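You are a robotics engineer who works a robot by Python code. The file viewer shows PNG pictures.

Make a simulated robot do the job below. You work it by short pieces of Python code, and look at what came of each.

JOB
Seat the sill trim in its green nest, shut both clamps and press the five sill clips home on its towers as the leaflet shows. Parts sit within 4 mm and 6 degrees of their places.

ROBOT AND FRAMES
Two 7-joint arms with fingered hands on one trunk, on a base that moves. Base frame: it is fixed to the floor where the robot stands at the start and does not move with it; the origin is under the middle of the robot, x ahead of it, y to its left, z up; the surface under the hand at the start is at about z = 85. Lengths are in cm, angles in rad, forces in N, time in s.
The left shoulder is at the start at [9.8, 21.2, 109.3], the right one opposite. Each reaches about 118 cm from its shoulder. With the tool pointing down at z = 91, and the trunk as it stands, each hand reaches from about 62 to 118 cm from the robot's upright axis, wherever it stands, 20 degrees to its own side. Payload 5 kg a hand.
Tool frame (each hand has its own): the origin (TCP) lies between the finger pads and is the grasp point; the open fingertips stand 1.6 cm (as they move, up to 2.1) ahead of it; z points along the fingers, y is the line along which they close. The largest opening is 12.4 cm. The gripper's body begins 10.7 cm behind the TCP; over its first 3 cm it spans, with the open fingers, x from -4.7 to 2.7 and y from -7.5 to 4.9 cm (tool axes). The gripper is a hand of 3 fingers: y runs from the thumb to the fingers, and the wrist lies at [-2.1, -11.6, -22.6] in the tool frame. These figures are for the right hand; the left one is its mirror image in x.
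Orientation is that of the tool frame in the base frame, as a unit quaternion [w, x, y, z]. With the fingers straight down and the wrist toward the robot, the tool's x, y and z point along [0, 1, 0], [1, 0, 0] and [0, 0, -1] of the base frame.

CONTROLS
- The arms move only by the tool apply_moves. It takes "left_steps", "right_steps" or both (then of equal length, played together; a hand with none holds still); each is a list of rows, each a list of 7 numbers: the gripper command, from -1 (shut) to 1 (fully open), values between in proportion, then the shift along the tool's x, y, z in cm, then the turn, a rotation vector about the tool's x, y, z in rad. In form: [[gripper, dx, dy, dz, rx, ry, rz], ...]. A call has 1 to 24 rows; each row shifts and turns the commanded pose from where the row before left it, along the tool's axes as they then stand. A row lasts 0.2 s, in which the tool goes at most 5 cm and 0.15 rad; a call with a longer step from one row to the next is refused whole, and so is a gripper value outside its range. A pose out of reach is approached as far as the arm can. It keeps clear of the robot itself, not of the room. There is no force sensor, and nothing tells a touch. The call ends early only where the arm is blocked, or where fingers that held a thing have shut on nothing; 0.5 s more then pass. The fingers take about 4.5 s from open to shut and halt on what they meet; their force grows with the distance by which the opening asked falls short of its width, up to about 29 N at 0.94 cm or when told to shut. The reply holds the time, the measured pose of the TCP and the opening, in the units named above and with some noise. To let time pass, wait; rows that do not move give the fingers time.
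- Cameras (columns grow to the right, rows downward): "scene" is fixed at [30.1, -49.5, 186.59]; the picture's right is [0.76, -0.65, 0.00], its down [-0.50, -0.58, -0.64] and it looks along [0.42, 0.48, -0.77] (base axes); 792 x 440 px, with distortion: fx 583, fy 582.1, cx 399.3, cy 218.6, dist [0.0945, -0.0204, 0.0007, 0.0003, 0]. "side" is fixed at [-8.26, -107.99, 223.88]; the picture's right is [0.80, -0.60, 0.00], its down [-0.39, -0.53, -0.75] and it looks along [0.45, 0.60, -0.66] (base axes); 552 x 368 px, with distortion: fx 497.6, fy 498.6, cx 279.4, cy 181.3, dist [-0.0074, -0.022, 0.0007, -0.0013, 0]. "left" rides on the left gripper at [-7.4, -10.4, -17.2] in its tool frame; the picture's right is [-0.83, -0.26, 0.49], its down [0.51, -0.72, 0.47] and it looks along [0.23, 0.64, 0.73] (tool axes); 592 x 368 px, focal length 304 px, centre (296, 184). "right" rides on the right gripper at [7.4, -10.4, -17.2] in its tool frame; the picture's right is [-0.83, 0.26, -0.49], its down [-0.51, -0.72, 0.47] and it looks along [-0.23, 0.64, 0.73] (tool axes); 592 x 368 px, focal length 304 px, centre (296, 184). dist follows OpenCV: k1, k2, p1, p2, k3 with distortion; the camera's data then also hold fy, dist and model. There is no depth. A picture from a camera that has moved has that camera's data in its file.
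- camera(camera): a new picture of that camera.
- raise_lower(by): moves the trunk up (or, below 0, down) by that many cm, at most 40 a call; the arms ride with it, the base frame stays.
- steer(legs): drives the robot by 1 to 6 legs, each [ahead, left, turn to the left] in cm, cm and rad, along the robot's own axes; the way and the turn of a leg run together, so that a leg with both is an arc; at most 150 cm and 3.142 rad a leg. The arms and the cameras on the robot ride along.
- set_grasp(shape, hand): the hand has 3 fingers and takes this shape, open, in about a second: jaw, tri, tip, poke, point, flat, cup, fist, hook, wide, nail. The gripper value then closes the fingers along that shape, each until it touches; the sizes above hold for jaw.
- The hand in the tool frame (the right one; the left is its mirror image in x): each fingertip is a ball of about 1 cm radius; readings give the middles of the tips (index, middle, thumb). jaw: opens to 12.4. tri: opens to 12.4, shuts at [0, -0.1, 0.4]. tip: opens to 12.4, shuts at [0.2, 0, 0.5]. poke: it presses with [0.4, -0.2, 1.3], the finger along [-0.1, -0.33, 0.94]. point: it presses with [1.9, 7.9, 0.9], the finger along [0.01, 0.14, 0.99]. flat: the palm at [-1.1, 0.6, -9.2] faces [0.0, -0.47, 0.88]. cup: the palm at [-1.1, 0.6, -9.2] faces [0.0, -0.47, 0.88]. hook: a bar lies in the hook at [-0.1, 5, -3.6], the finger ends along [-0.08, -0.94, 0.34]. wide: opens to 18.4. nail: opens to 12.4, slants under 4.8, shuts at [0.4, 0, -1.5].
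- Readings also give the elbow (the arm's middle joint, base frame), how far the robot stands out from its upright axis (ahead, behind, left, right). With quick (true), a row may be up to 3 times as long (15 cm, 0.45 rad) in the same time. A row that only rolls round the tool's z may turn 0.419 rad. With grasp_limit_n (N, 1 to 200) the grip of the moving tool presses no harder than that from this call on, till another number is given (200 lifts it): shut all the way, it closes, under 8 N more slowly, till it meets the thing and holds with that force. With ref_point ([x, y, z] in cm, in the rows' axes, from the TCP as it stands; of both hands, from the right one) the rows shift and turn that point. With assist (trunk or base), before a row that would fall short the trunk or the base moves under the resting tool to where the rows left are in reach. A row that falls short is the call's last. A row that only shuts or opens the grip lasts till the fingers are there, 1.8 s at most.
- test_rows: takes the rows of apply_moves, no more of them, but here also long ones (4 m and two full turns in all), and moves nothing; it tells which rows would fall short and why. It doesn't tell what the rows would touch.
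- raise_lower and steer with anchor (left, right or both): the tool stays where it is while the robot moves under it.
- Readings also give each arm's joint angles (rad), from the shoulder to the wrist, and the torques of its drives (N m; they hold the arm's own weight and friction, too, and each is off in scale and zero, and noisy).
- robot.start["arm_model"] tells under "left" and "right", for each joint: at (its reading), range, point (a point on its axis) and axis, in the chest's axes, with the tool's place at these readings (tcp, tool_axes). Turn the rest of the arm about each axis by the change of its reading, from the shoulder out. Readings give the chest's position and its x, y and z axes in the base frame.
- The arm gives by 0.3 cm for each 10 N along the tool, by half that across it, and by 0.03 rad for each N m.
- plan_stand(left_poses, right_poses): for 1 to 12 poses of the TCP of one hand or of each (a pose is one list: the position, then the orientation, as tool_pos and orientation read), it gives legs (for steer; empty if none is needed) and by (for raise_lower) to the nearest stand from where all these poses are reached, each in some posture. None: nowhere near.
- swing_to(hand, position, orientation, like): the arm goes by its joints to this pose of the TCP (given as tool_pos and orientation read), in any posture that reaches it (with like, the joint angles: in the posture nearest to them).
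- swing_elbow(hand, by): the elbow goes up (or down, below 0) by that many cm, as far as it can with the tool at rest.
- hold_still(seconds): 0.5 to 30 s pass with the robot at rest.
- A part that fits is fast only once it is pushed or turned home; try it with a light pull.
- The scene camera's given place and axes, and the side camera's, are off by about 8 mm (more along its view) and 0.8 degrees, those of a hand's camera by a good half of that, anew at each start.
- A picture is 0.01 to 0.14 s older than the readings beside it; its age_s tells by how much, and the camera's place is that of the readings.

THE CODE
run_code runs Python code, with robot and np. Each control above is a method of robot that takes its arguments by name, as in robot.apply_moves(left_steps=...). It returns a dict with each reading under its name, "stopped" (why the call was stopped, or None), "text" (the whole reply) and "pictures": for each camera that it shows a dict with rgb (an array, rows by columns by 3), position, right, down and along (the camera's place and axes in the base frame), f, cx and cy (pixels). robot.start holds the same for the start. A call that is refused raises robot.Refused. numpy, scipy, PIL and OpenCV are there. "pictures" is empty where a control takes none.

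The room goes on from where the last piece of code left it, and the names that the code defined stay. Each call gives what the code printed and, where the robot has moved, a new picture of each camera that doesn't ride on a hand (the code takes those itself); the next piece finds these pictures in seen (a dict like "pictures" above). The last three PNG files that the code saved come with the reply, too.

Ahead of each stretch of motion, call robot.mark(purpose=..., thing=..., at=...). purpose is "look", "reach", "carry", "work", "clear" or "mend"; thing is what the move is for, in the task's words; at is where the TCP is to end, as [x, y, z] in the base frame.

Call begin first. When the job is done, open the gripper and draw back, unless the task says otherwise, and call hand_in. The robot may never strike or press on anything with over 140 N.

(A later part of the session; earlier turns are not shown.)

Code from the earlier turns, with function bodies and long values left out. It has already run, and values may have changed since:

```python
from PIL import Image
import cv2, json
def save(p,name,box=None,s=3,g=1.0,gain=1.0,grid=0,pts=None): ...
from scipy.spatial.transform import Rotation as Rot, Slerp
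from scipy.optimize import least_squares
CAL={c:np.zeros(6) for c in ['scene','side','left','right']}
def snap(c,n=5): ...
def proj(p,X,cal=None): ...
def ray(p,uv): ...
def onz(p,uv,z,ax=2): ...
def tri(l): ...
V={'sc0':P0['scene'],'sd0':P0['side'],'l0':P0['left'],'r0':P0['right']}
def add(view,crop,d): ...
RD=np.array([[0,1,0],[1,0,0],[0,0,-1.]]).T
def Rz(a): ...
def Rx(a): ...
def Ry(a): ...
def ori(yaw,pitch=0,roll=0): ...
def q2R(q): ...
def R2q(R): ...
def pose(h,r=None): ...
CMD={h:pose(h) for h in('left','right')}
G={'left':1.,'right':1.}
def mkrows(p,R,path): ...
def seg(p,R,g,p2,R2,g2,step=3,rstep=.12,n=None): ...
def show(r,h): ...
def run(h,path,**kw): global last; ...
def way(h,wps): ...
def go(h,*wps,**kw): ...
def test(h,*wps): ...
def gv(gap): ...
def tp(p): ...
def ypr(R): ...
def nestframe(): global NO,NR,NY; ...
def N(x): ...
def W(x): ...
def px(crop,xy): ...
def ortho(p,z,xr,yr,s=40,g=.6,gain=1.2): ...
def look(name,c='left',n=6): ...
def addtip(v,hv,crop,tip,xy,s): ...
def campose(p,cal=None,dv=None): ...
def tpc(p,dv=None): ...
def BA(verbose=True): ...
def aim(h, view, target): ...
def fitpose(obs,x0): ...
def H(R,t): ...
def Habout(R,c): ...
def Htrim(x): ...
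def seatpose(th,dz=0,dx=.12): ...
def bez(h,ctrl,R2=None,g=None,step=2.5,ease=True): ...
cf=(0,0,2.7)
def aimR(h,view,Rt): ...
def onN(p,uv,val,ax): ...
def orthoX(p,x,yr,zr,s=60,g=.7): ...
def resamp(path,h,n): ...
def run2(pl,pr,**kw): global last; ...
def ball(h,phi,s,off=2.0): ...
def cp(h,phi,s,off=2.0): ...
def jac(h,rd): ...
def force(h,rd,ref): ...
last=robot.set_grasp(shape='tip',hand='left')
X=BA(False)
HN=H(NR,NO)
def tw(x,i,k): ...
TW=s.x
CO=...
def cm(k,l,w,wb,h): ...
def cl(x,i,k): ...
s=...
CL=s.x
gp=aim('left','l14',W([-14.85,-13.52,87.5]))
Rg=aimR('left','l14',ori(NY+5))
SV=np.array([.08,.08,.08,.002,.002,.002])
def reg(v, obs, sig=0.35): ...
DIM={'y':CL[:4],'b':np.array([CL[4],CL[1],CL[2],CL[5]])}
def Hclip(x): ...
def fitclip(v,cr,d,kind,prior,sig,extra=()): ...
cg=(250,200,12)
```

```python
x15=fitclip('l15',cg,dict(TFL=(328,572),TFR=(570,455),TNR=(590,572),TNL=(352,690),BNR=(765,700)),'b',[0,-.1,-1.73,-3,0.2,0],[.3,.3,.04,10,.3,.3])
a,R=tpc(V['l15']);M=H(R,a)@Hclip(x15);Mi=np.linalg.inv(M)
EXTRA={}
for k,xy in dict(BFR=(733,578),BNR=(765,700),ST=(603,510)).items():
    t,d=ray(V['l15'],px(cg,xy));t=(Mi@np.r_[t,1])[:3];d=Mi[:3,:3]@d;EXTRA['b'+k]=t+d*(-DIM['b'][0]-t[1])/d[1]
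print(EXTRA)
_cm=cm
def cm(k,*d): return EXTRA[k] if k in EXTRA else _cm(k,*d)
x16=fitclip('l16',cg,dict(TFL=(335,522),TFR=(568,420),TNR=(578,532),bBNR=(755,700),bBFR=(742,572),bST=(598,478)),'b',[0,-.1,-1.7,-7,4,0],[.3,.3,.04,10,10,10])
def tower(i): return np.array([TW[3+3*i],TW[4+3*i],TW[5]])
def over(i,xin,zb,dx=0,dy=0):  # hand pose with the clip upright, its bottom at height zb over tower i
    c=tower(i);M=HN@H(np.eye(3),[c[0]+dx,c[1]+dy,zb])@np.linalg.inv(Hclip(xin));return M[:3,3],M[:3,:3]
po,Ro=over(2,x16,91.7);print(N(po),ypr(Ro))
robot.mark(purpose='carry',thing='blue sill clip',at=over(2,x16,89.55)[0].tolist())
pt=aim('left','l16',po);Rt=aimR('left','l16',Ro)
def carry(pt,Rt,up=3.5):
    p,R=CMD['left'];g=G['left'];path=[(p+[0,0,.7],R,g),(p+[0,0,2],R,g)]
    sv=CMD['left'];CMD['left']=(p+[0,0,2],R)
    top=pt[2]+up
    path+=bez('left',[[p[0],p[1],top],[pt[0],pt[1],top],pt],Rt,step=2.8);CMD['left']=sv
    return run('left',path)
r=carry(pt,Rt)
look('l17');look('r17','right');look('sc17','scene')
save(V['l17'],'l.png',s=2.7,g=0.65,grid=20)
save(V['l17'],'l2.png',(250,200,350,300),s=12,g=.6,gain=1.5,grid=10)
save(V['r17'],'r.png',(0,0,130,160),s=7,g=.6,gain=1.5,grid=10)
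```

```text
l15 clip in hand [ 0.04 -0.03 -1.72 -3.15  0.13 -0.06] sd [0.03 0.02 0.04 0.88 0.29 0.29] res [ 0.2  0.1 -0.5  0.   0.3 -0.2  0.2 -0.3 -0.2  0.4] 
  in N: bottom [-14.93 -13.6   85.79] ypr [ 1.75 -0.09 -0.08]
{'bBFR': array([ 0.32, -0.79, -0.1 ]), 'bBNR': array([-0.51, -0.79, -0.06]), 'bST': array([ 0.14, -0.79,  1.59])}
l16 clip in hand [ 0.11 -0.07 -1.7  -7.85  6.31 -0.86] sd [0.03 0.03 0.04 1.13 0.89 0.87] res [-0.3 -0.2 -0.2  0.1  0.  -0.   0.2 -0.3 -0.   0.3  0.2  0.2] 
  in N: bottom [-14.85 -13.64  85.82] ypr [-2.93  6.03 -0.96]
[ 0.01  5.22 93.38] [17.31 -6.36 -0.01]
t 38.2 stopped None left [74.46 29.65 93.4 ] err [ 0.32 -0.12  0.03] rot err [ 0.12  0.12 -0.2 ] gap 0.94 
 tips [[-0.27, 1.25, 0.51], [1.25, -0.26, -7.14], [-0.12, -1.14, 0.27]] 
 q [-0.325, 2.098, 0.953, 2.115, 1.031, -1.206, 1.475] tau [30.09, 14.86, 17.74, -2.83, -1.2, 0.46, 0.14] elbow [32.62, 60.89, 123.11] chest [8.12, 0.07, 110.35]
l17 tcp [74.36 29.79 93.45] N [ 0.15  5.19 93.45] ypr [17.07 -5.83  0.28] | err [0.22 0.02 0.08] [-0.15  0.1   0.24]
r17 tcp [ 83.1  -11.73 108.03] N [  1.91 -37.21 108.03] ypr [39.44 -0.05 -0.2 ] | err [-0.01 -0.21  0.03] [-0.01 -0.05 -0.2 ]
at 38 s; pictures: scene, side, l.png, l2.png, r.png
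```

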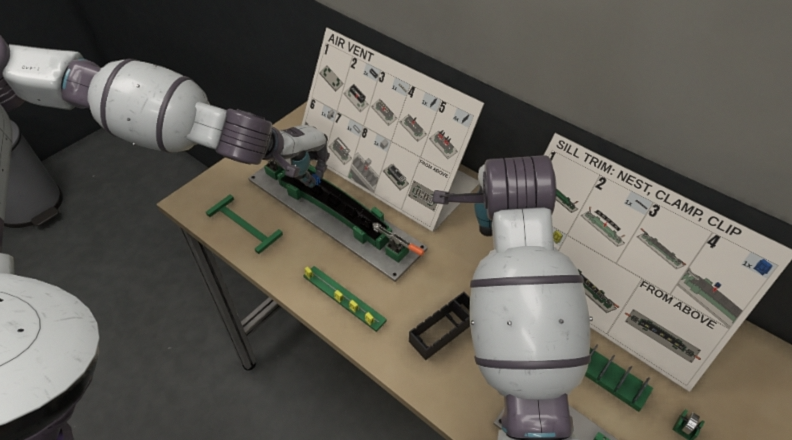

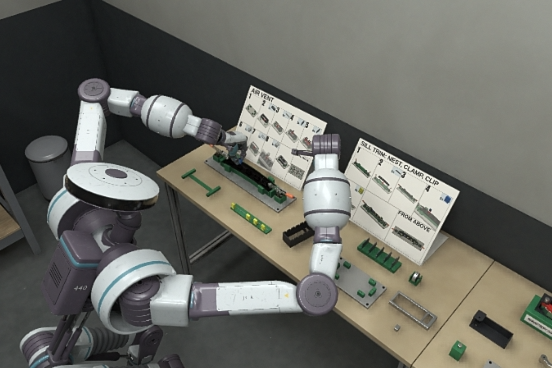

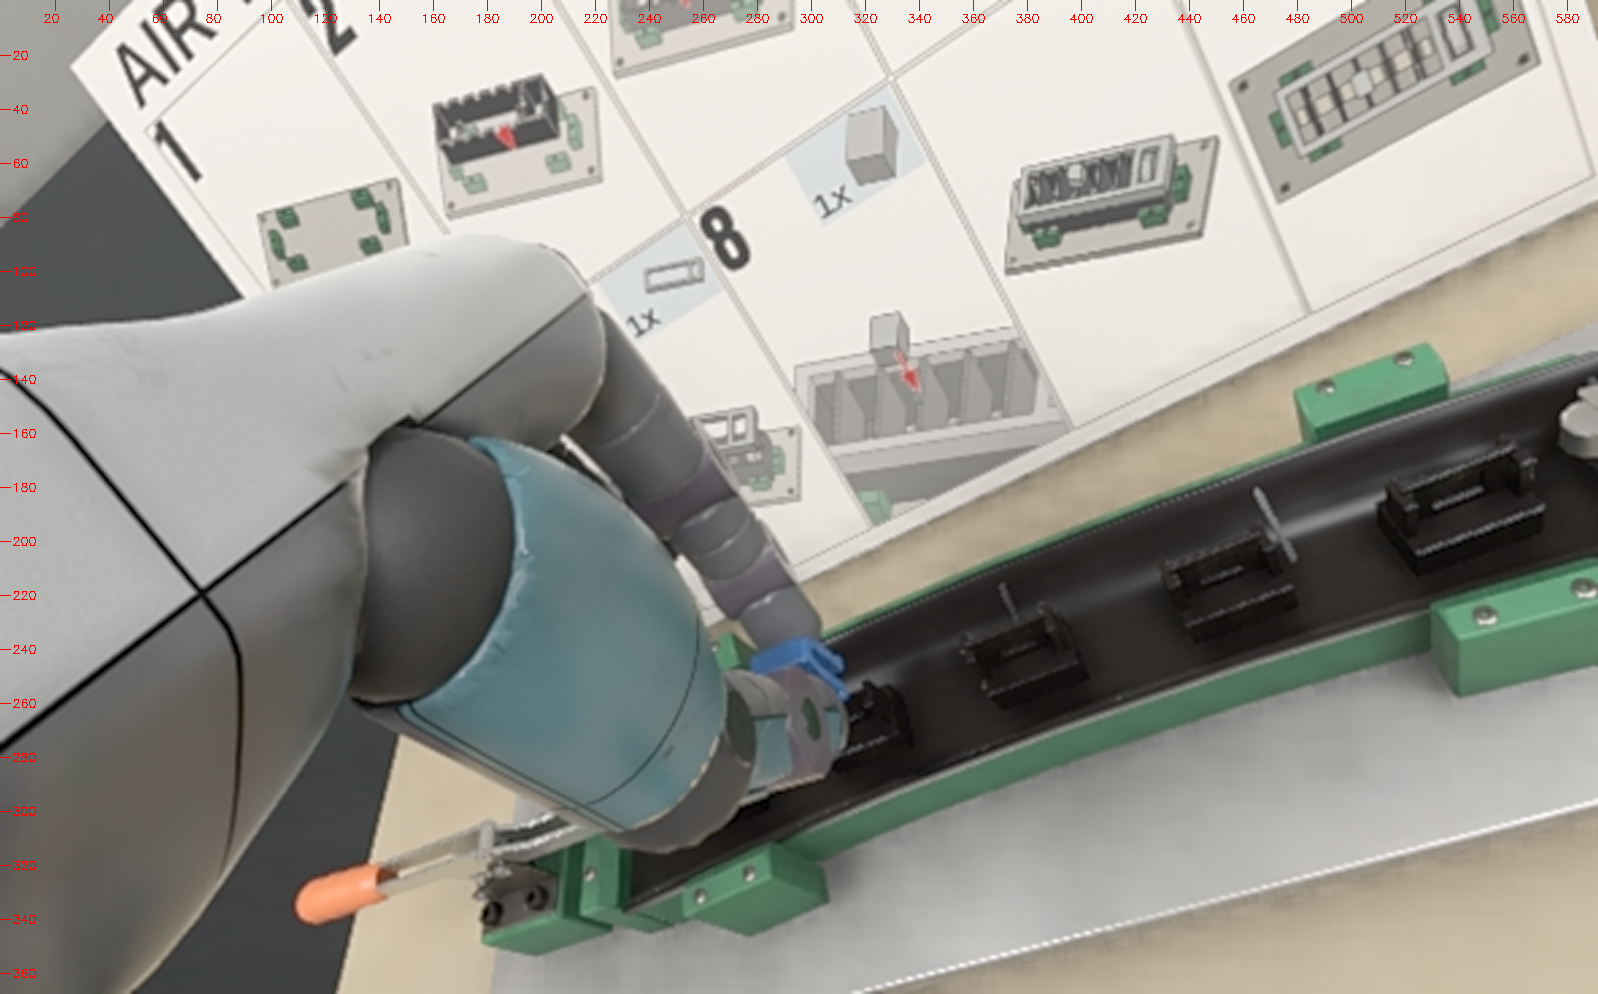

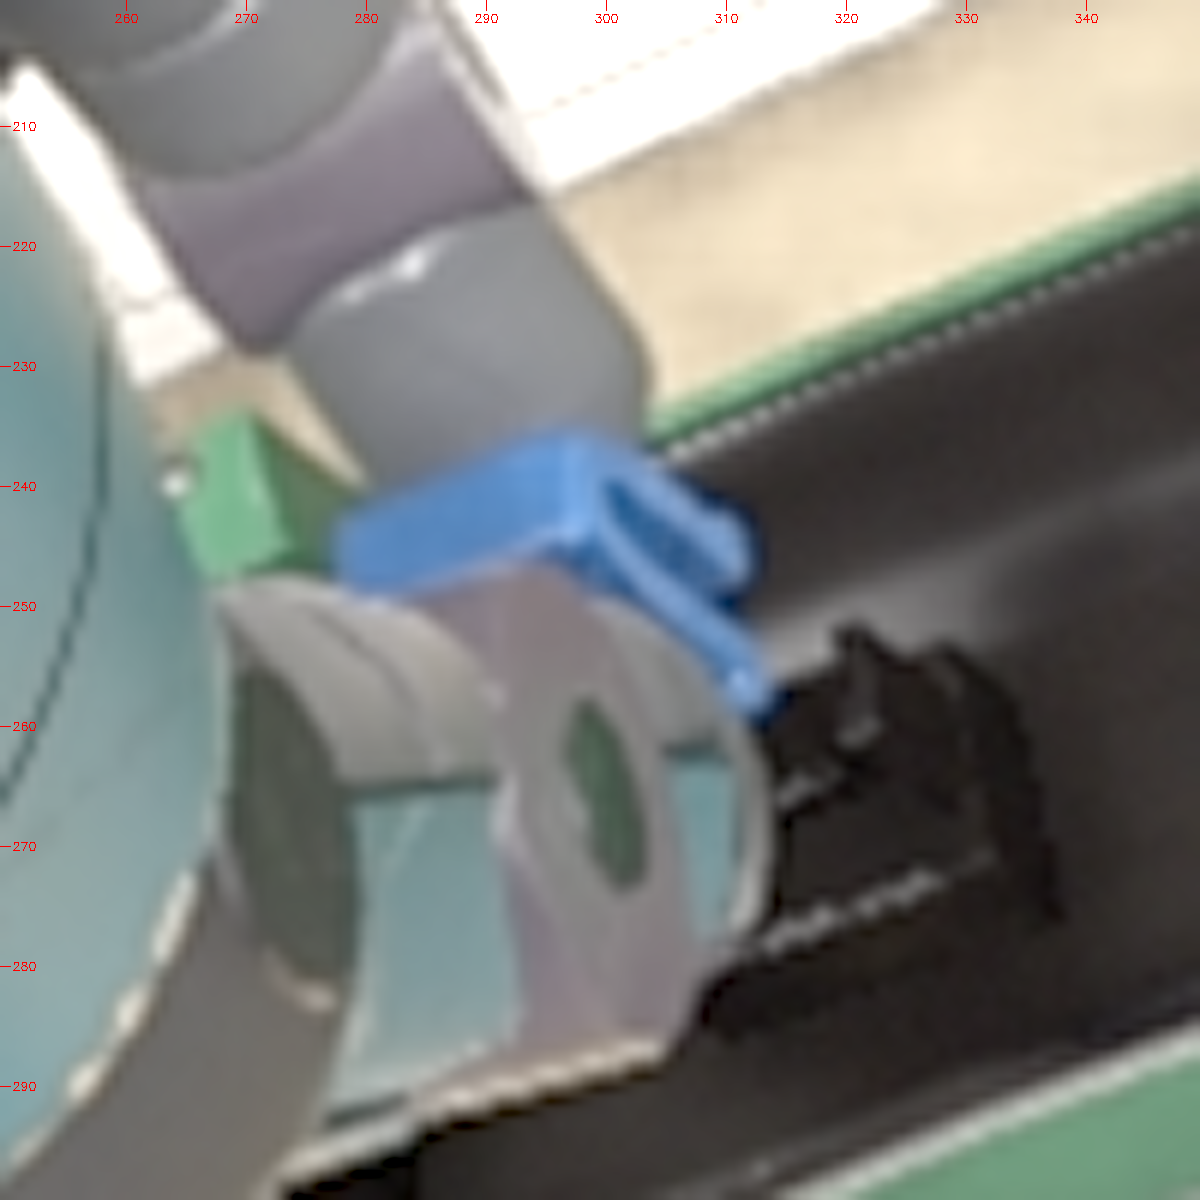

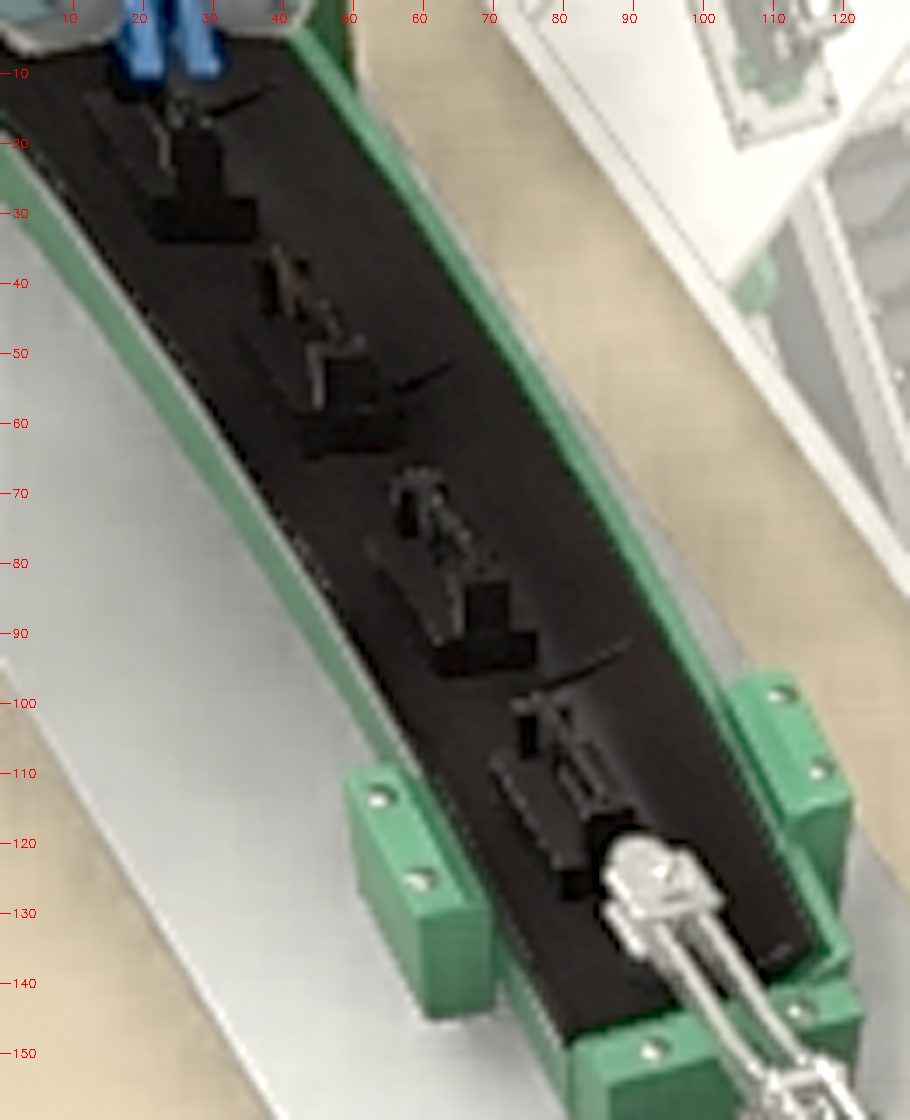

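```python
def regL(v,cr,d,more=()):
    o=[]
    for cr_,d_ in [(cr,d)]+list(more):
        for k,xy in d_.items(): o.append((W(tw(TW,int(k[1]),k[2:])) if k[0]=='T' else X[k],px(cr_,xy)))
    reg(v,o)
def towerlines(i): return [(W(tw(TW,i,a)),W(tw(TW,i,b))) for a,b in[('NL','NR'),('NR','FR'),('NL','FL'),('rL','fL'),('rR','fR'),('bL','bR')]]
def cliplines(M,kind):
    l,w,wb,h=DIM[kind]; P=lambda *q:(M@np.r_[q,1])[:3]
    L=[(P(w,l,h),P(w,-l,h)),(P(-w,l,h),P(-w,-l,h)),(P(w,l,h),P(-w,l,h)),(P(w,-l,h),P(-w,-l,h)),(P(-wb,l,0),P(-wb,-l,0))]
    for s in(1,-1): L+=[(P(s*w,-l,h),P(s*w,-l,.3)),(P(s*w,-l,.3),P(s*wb,-l,0))]
    return L+[(P(0,-l,1.6),P(0,-l,0))]
def wire(v,name,box,s,groups,g=.6,gain=1.5):
    save(V[v],name,box,s=s,g=g,gain=gain,grid=10); im=np.array(Image.open(name))
    for L,col in zip(groups,[(255,0,0),(255,0,255),(0,255,255)]):
        for a,b in L:
            q=[tuple(((proj(V[v],x)-box[:2]+.5)*s).round().astype(int).tolist()) for x in(a,b)];cv2.line(im,q[0],q[1],col,1,cv2.LINE_AA)
    Image.fromarray(im).save(name)
regL('l17',cf,dict(g3a=(1327,387),g3c=(1405,358),g2a=(1486,615),g2c=(1585,587),g1a=(700,896),g1c=(750,874),e1=(589,874),g2d=(1461,698),g1b=(830,901),T5NL=(1415,554),T5NR=(1543,508),T4NR=(1295,589),T3NR=(1079,654)),[(cg,dict(T2NR=(990,858),T2rR=(858,735)))])
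regL('r17',(0,0,7),dict(g2a=(380,795),g2c=(421,879),g3a=(782,694),g3c=(822,770),e3=(655,1051),e4=(801,1010)),[(cf,dict(C=(239,597),D=(443,514)))])
x17=fitclip('l17',cg,dict(TFL=(333,522),TFR=(570,422),TNR=(580,532),bBNR=(768,708),bBFR=(755,580),bST=(603,480)),'b',x16,[.3,.3,.04,10,10,10])
print('tower',tower(2))
a,R=tpc(V['l17']);M=H(R,a)@Hclip(x17)
wire('l17','l.png',(260,215,420,305),10,[towerlines(2)+towerlines(3),cliplines(M,'b')])
wire('r17','r.png',(0,0,70,70),14,[towerlines(2)+towerlines(3),cliplines(M,'b')],gain=3)
```

```text
reg l17 [ 0.01  0.   -0.09] [-0.01 -0.02 -0.06] res px [-0.5  0.1 -0.3  0.1 -0.   0.2  0.2  0.4  0.1  0.1 -0.2 -0.2  0.3  0.1 -0.4 -0.  -0.4 -0.2  0.7 -0.   0.8 -0.3 -0.8 -1.  -0.4  2.9  0.5  0.1  0.7 -0.5] 
  tcp N [ 0.16  5.2  93.37] ypr [ 7.51 -5.85  0.27]
reg r17 [-0.02  0.06 -0.01] [ 0.02  0.05 -0.06] res px [-0.1  0.3  0.1 -0.2  0.   0.3 -0.  -0.   0.1 -0.2  0.4 -0.1 -0.4  0.1 -0.4 -0.2] 
  tcp N [  1.9  -37.14 108.02] ypr [29.88 -0.02 -0.15]
l17 clip in hand [ 0.02 -0.13 -1.69 -8.33  8.09 -2.36] sd [0.03 0.03 0.04 1.14 0.92 0.89] res [ 0.5  0.  -0.1  0.  -0.1 -0.  -0.2 -0.4 -0.1  0.3  0.1  0.2] 
  in N: bottom [ 0.37  5.1  91.68] ypr [-0.71  2.34 -1.25]
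tower [ 0.31  5.19 90.77]
at 38 s; pictures: l.png, r.png
```

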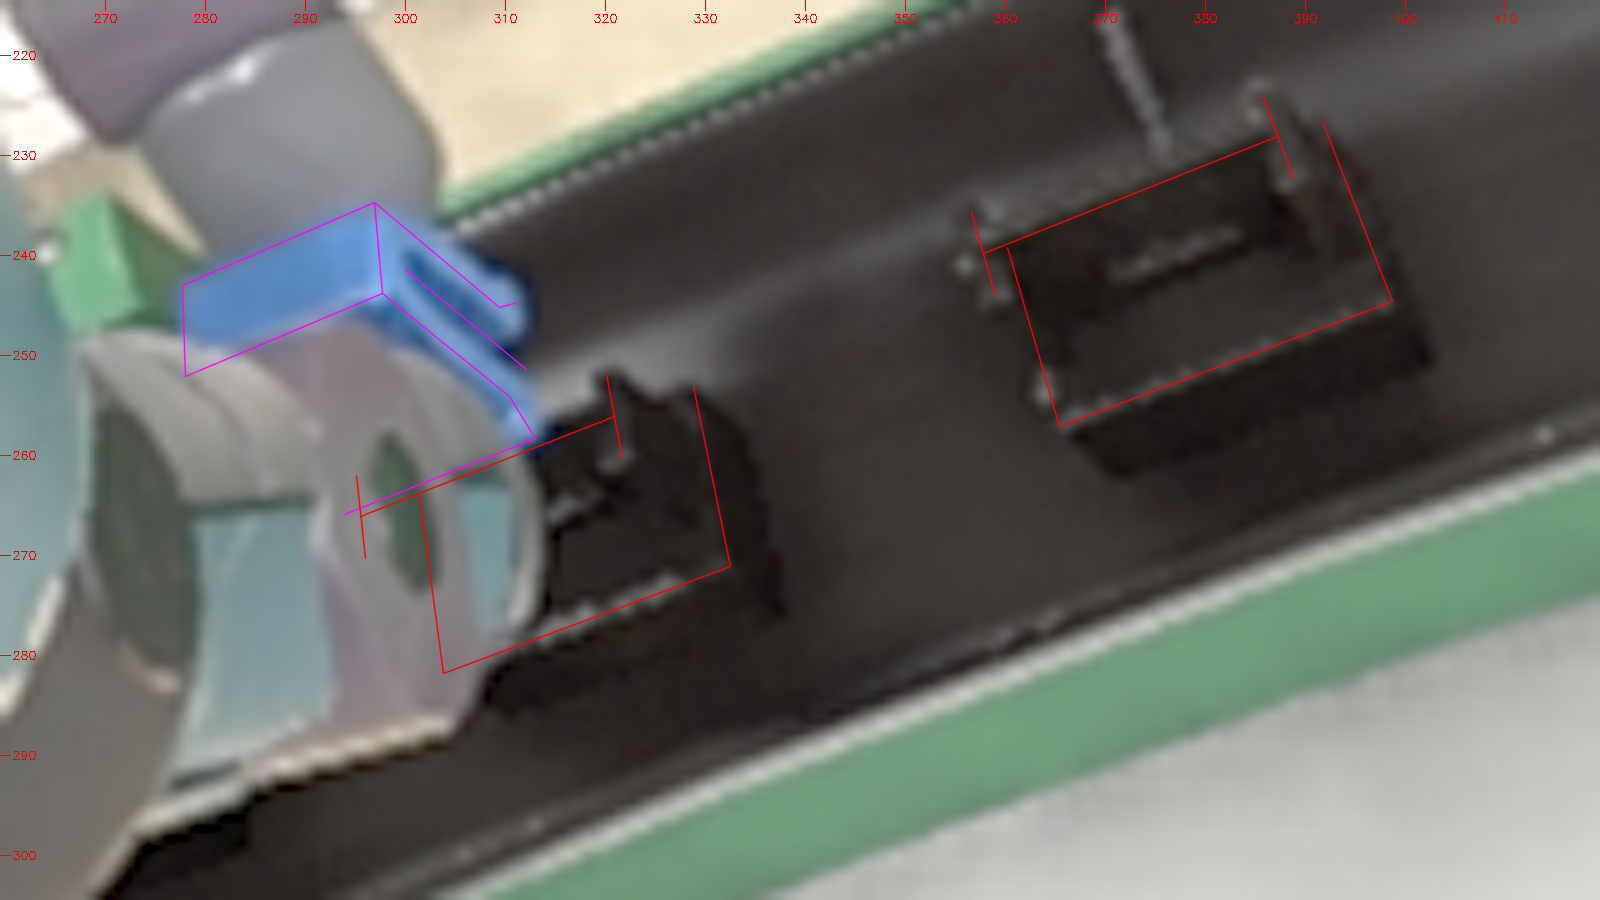

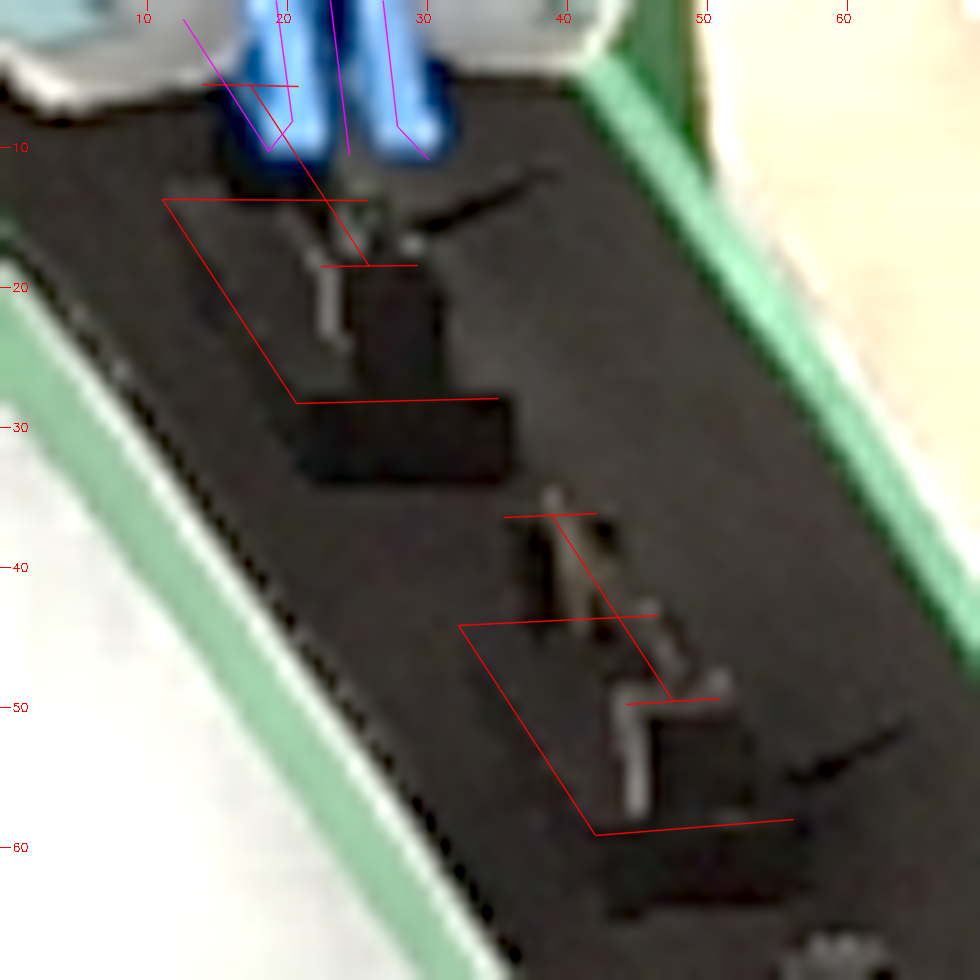

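```python
def leafreg(v,v0):
    # register view v against the already registered, nearby view v0 by tracking static features
    g0=cv2.cvtColor(V[v0]['rgb'],cv2.COLOR_RGB2GRAY);g1=cv2.cvtColor(V[v]['rgb'],cv2.COLOR_RGB2GRAY)
    Pw=TRK[v0]; V[v]['dv']=V[v0]['dv'].copy(); a0=tpc(V[v0])[0]
    V[v]['dv'][:3]=0
    p0=proj(V[v0],Pw).astype(np.float32);p1=proj(V[v],Pw).astype(np.float32)
    q,st,er=cv2.calcOpticalFlowPyrLK(g0,g1,p0,p1.copy(),winSize=(11,11),maxLevel=1,flags=cv2.OPTFLOW_USE_INITIAL_FLOW)
    ok=(st[:,0]==1)&(np.linalg.norm(q-p1-np.median(q-p1,0),axis=1)<2.5)&free(q)
    f=lambda d:np.r_[((proj(V[v],Pw[ok],(CAL['left'],d))-q[ok])/.3).ravel(),d/SV]
    s=least_squares(f,np.zeros(6),loss='soft_l1',x_scale=SV);V[v]['dv']=s.x
    a,R=tpc(V[v]);print('trk',v,ok.sum(),'rms',round(float(np.median(abs(s.fun[:-6]))*.3),2),'tcp N',N(a),'ypr',ypr(R)-[NY,0,0],'true-cmd',(a-CMD['left'][0])@NR)
HM=np.zeros((368,592),np.uint8);cv2.fillPoly(HM,[np.array([(0,112),(70,105),(170,75),(215,82),(235,115),(285,180),(312,225),(328,260),(328,300),(290,335),(230,340),(130,290),(100,340),(60,368),(0,368)])],1)
def free(q):
    q=np.asarray(q);ins=(q[:,0]>7)&(q[:,0]<584)&(q[:,1]>7)&(q[:,1]<360)
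    return ins&(HM[np.clip(q[:,1].astype(int),0,367),np.clip(q[:,0].astype(int),0,591)]==0)
LP=np.array([X[k] for k in('lf1','lf2','lf3','lfL','lfR')]);lc=LP.mean(0);ln=np.linalg.svd(LP-lc)[2][2];print((LP-lc)@ln)
TRK={}
def mktrk(v0):
    g0=cv2.cvtColor(V[v0]['rgb'],cv2.COLOR_RGB2GRAY);c=cv2.goodFeaturesToTrack(g0,150,.02,10)[:,0];P=[]
    for uv in c[free(c)]:
        t,d=ray(V[v0],uv);x=t+d*((lc-t)@ln)/(d@ln)
        if 86.5<x[2]<108 and -19<N(x)[1]<20: P.append(x)
    L=np.array([X[k] for k in X if k[0] in 'ge' or k in 'ABCD']);P+=list(L[free(proj(V[v0],L))])*3
    TRK[v0]=np.array(P)
mktrk('l17'); ref=last
p=CMD['left'][0]+NR@[-.08,.05,0]
r=go('left',dict(p=p+[0,0,-.7],n=1),dict(p=p+[0,0,-1.5],n=3))
look('l18');look('r18','right');leafreg('l18','l17');print(force('left',r,ref))
V['r18']['dv']=V['r17']['dv']
a,R=tpc(V['l18']);M=H(R,a)@Hclip(x17);print(N(M[:3,3]))
wire('l18','l.png',(250,200,350,300),12,[towerlines(2),cliplines(M,'b')])
wire('r18','r.png',(0,0,70,70),14,[towerlines(2)+towerlines(3),cliplines(M,'b')],gain=3)
```

```text
[ 0.01 -0.05  0.01  0.03  0.  ]
t 39.3 stopped None left [74.32 29.77 91.91] err [ 0.27 -0.04  0.04] rot err [ 0.12  0.12 -0.2 ] gap 0.95 
 tips [[-0.35, 1.35, 0.45], [1.25, -0.26, -7.14], [-0.12, -1.14, 0.27]] 
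 q [-0.342, 2.098, 0.939, 2.124, 1.0, -1.196, 1.501] tau [29.23, 16.12, 17.33, -2.15, -0.72, 0.31, 0.04] elbow [33.07, 60.98, 122.62] chest [8.12, 0.07, 110.35]
l18 tcp [74.13 29.76 91.87] N [-0.08  5.2  91.87] ypr [17.05 -5.95  0.22] | err [ 0.08 -0.05 -0.  ] [-0.17 -0.02  0.17]
r18 tcp [ 83.1  -11.74 108.03] N [  1.91 -37.21 108.03] ypr [39.44 -0.04 -0.2 ] | err [-0.02 -0.22  0.03] [-0.01 -0.04 -0.2 ]
trk l18 85 rms 0.07 tcp N [-0.01  5.18 91.89] ypr [ 7.5  -6.04  0.32] true-cmd [ 0.14 -0.08  0.02]
[ 2.12 -0.3   0.52]
[ 0.2   5.09 90.21]
at 39 s; pictures: scene, side, l.png, r.png
```

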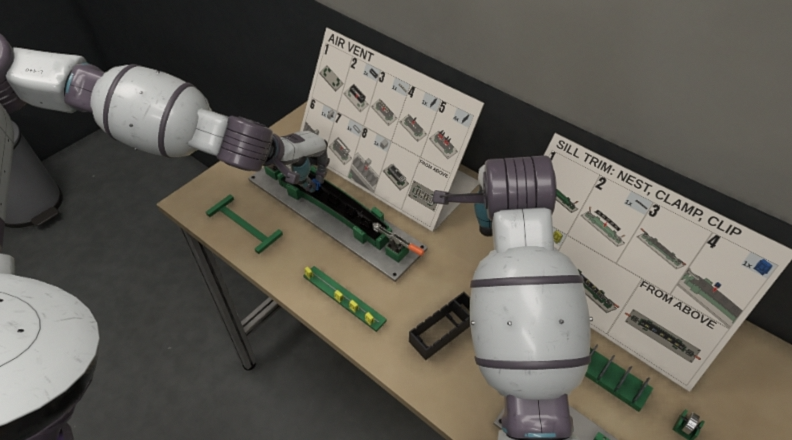

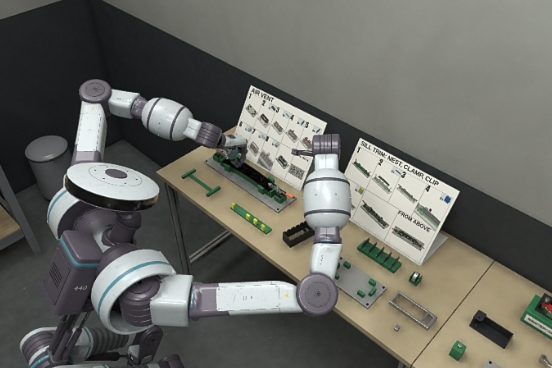

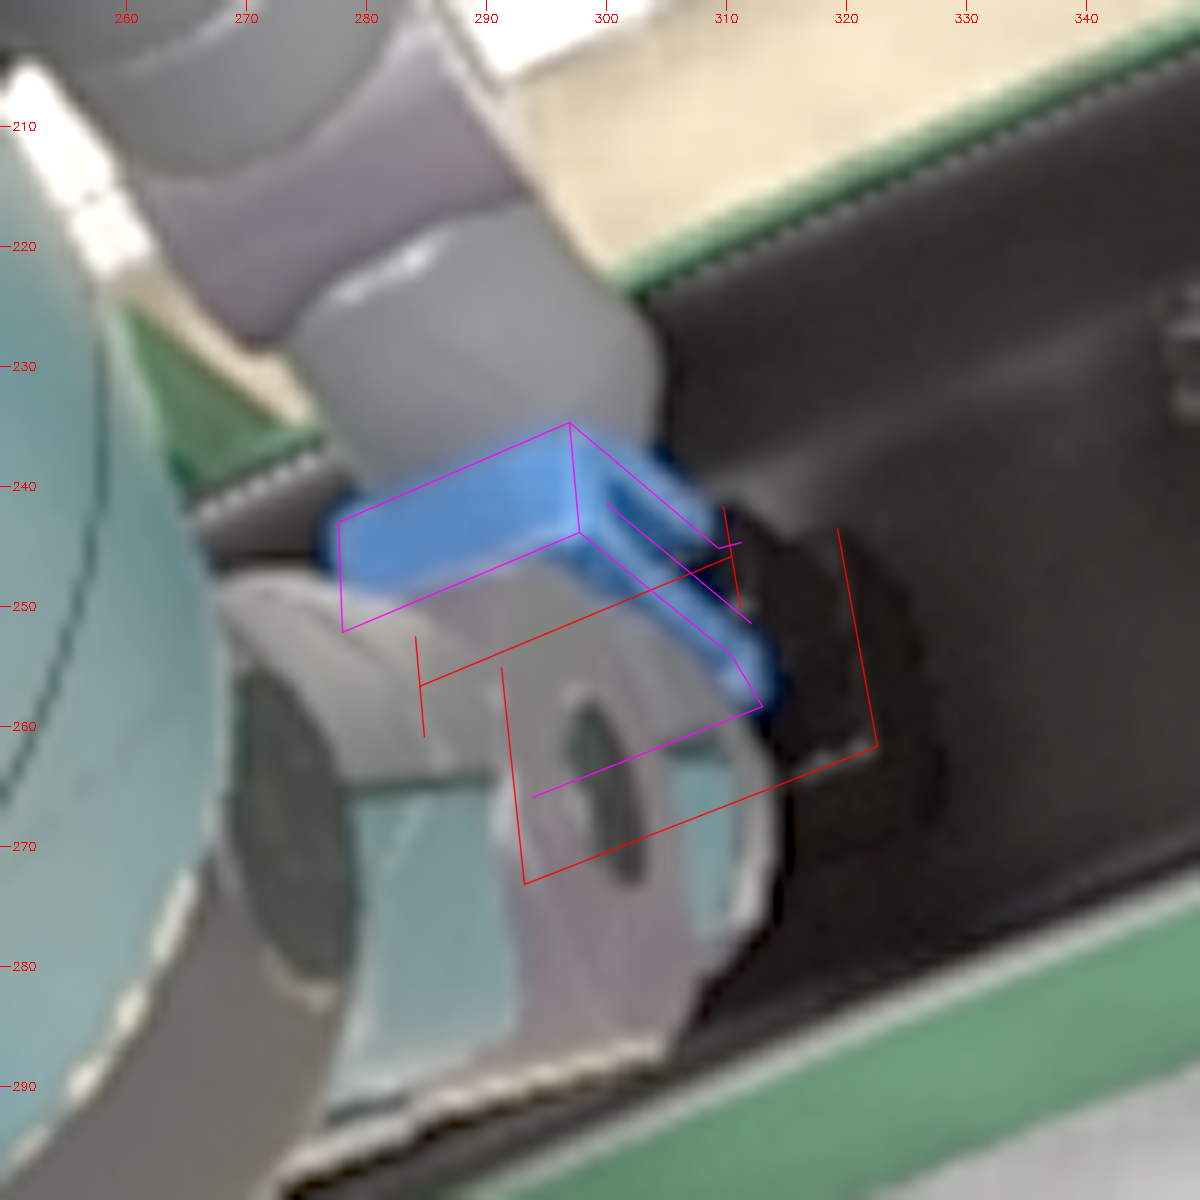

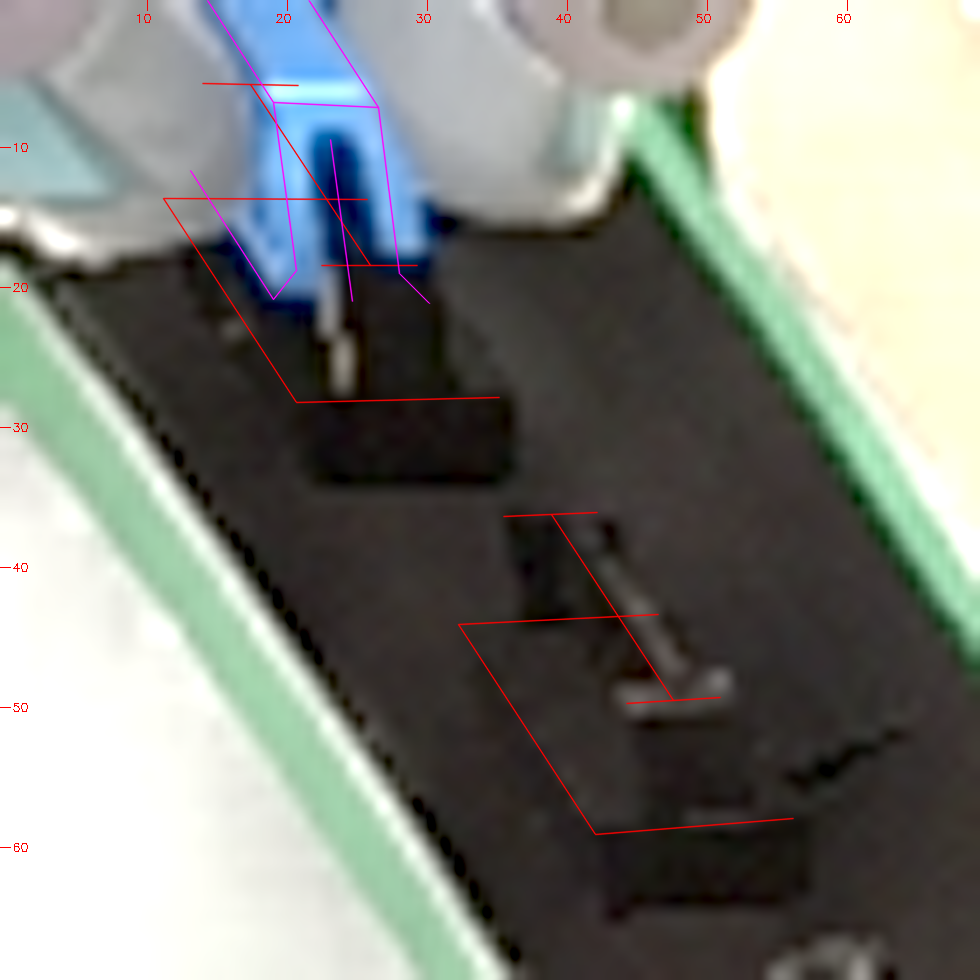

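```python
robot.mark(purpose='work',thing='blue sill clip',at=over(2,x17,89.5)[0].tolist())
p=CMD['left'][0]+NR@[.08,.04,0]
r=go('left',dict(p=p+[0,0,-.3],n=1),dict(p=p+[0,0,-1.0],n=3),grasp_limit_n=25)
def chk(n,v0,i,xin,kind,rbox=(0,0,70,70)):
    look(f'l{n}');look(f'r{n}','right');leafreg(f'l{n}',v0);print('F',force('left',last,ref))
    V[f'r{n}']['dv']=V['r17']['dv']
    a,R=tpc(V[f'l{n}']);M=H(R,a)@Hclip(xin);print('clip bottom if unslipped',N(M[:3,3]),'tower',tower(i))
    wire(f'l{n}','l.png',(255,210,345,290),12,[towerlines(i),cliplines(M,kind)],gain=1.5 if kind=='b' else 1.1)
    wire(f'r{n}','r.png',rbox,12,[towerlines(i),cliplines(M,kind)],gain=3 if kind=='b' else 1.5)
chk(19,'l17',2,x17,'b')
```

```text
t 40.5 stopped None left [74.23 30.15 91.06] err [0.11 0.29 0.19] rot err [-0.02 -0.24  0.36] gap 0.68 
 tips [[-1.27, 1.32, 0.54], [1.25, -0.26, -7.14], [-0.19, -1.11, 0.33]] 
 q [-0.353, 2.094, 0.93, 2.124, 0.981, -1.189, 1.515] tau [25.73, 18.23, 15.6, 0.25, -0.28, 1.4, 0.04] elbow [32.84, 61.16, 122.12] chest [8.03, 0.02, 110.45]
l19 tcp [74.16 30.26 91.21] N [ 0.03  5.69 91.21] ypr [17.56 -6.15  0.1 ] | err [0.04 0.4  0.33] [ 0.34 -0.22  0.06]
r19 tcp [ 82.89 -11.45 107.99] N [  1.75 -36.89 107.99] ypr [39.41 -0.17 -0.2 ] | err [-0.22  0.07 -0.01] [-0.04 -0.17 -0.2 ]
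trk l19 74 rms 0.11 tcp N [ 0.01  5.56 91.08] ypr [ 7.95 -6.25  0.18] true-cmd [0.09 0.26 0.21]
F [1.2  4.18 5.65]
clip bottom if unslipped [ 0.24  5.47 89.4 ] tower [ 0.31  5.19 90.77]
at 40 s; pictures: scene, side, l.png, r.png
```

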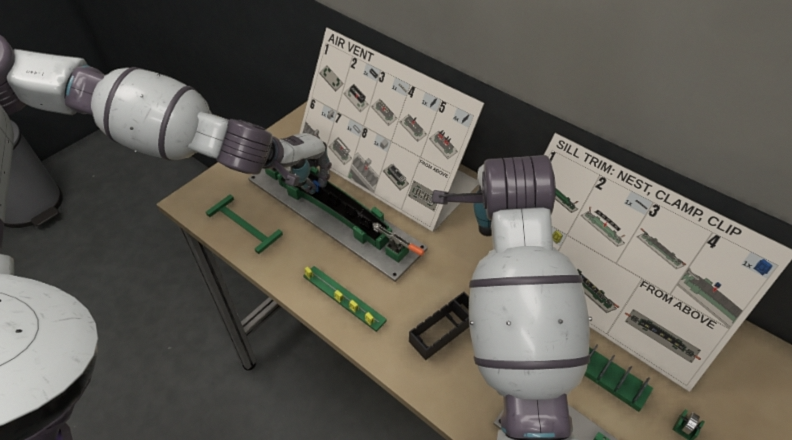

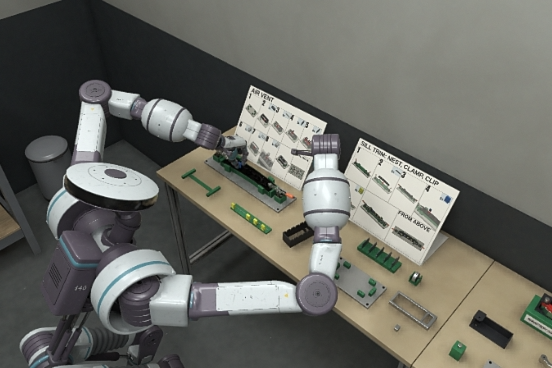

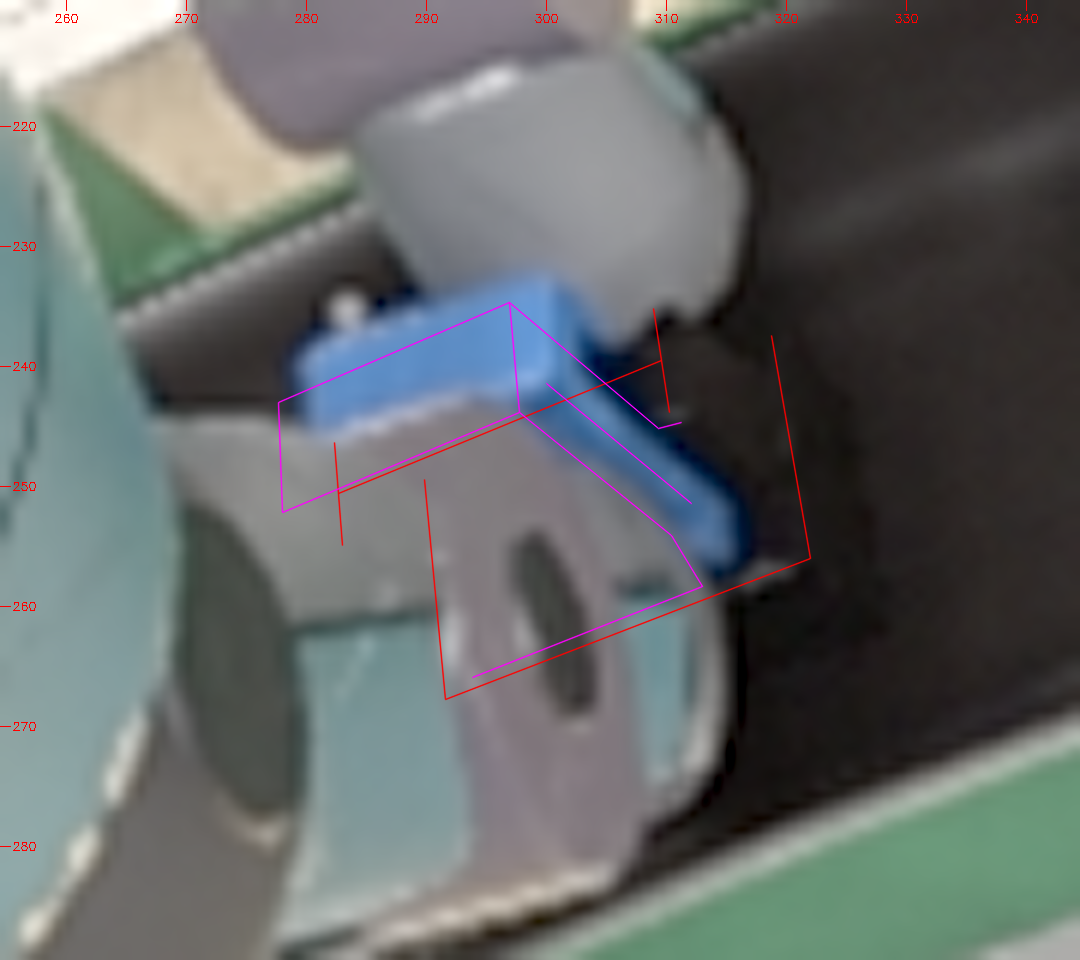

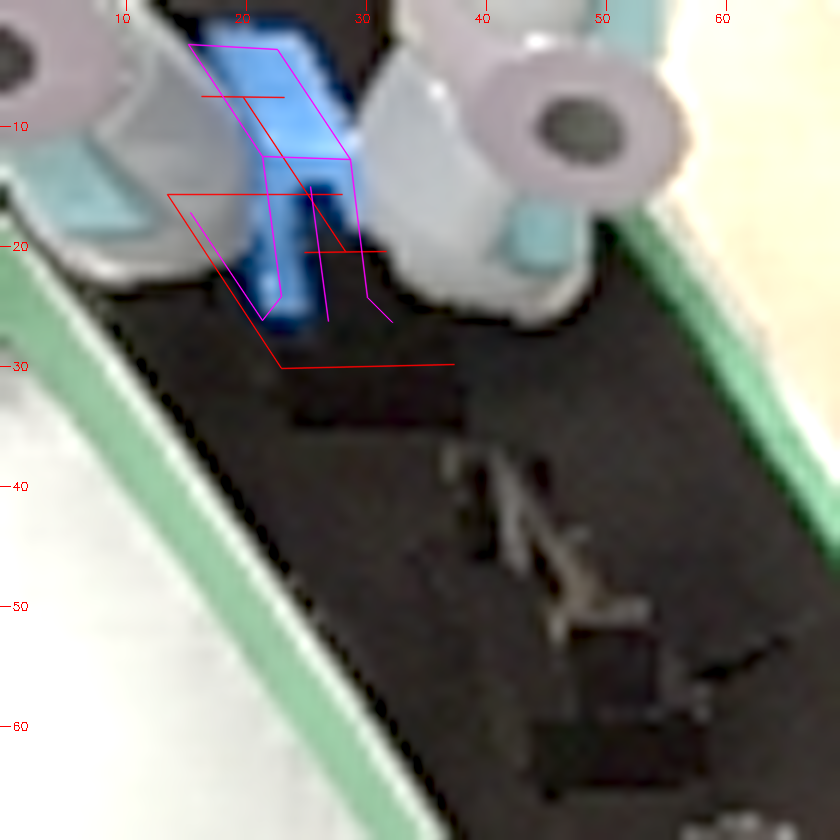

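```python
r=go('left',dict(g=gv(2.2)),grasp_limit_n=12)
r=go('left',dict(p=CMD['left'][0]+[0,0,2.3],n=2))
chk(20,'l17',2,x17,'b')
def seated(i,z=None): c=tower(i);return HN@H(np.eye(3),[c[0],c[1],TW[4] if z is None else z])
save(V['l20'],'l.png',(250,200,350,300),s=12,g=.6,gain=1.5,grid=10)
wire('l20','l2.png',(250,200,350,300),12,[towerlines(2),cliplines(seated(2),'b')])
wire('r20','r.png',(0,0,70,70),14,[towerlines(2)+towerlines(3),cliplines(seated(2),'b')],gain=2)
```

```text
t 42.0 stopped None left [74.28 29.92 90.74] err [ 0.16  0.06 -0.13] rot err [ 0.05  0.03 -0.2 ] gap 2.22 
 tips [[-0.15, 2.05, 0.54], [1.28, -0.44, -5.77], [0.02, -2.27, 0.38]] 
 q [-0.356, 2.096, 0.929, 2.124, 0.977, -1.185, 1.515] tau [30.34, 14.7, 18.08, -2.81, -0.94, 0.34, 0.09] elbow [33.11, 61.05, 122.27] chest [8.13, -0.01, 110.41]
t 43.0 stopped None left [74.25 29.77 93.12] err [ 0.13 -0.09 -0.05] rot err [ 0.05  0.03 -0.2 ] gap 2.2 
 tips [[-0.15, 2.05, 0.54], [1.3, -0.4, -5.65], [-0.04, -2.2, 0.29]] 
 q [-0.342, 2.089, 0.967, 2.121, 1.019, -1.213, 1.478] tau [29.85, 16.55, 17.88, -3.2, -1.03, 0.51, 0.02] elbow [32.64, 61.24, 122.1] chest [8.14, -0.0, 110.45]
l20 tcp [74.26 29.9  93.07] N [ 0.06  5.32 93.07] ypr [17.15 -6.05  0.23] | err [ 0.14  0.04 -0.1 ] [-0.07 -0.12  0.19]
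r20 tcp [ 83.05 -11.59 107.89] N [  1.88 -37.05 107.89] ypr [39.4  -0.15 -0.11] | err [-0.07 -0.06 -0.11] [-0.06 -0.15 -0.11]
trk l20 97 rms 0.03 tcp N [ 0.01  5.29 93.1 ] ypr [ 7.62 -6.    0.23] true-cmd [ 0.08 -0.01 -0.07]
F [0.27 0.03 0.34]
clip bottom if unslipped [ 0.22  5.19 91.42] tower [ 0.31  5.19 90.77]
at 43 s; pictures: scene, side, l.png, l2.png, r.png
```

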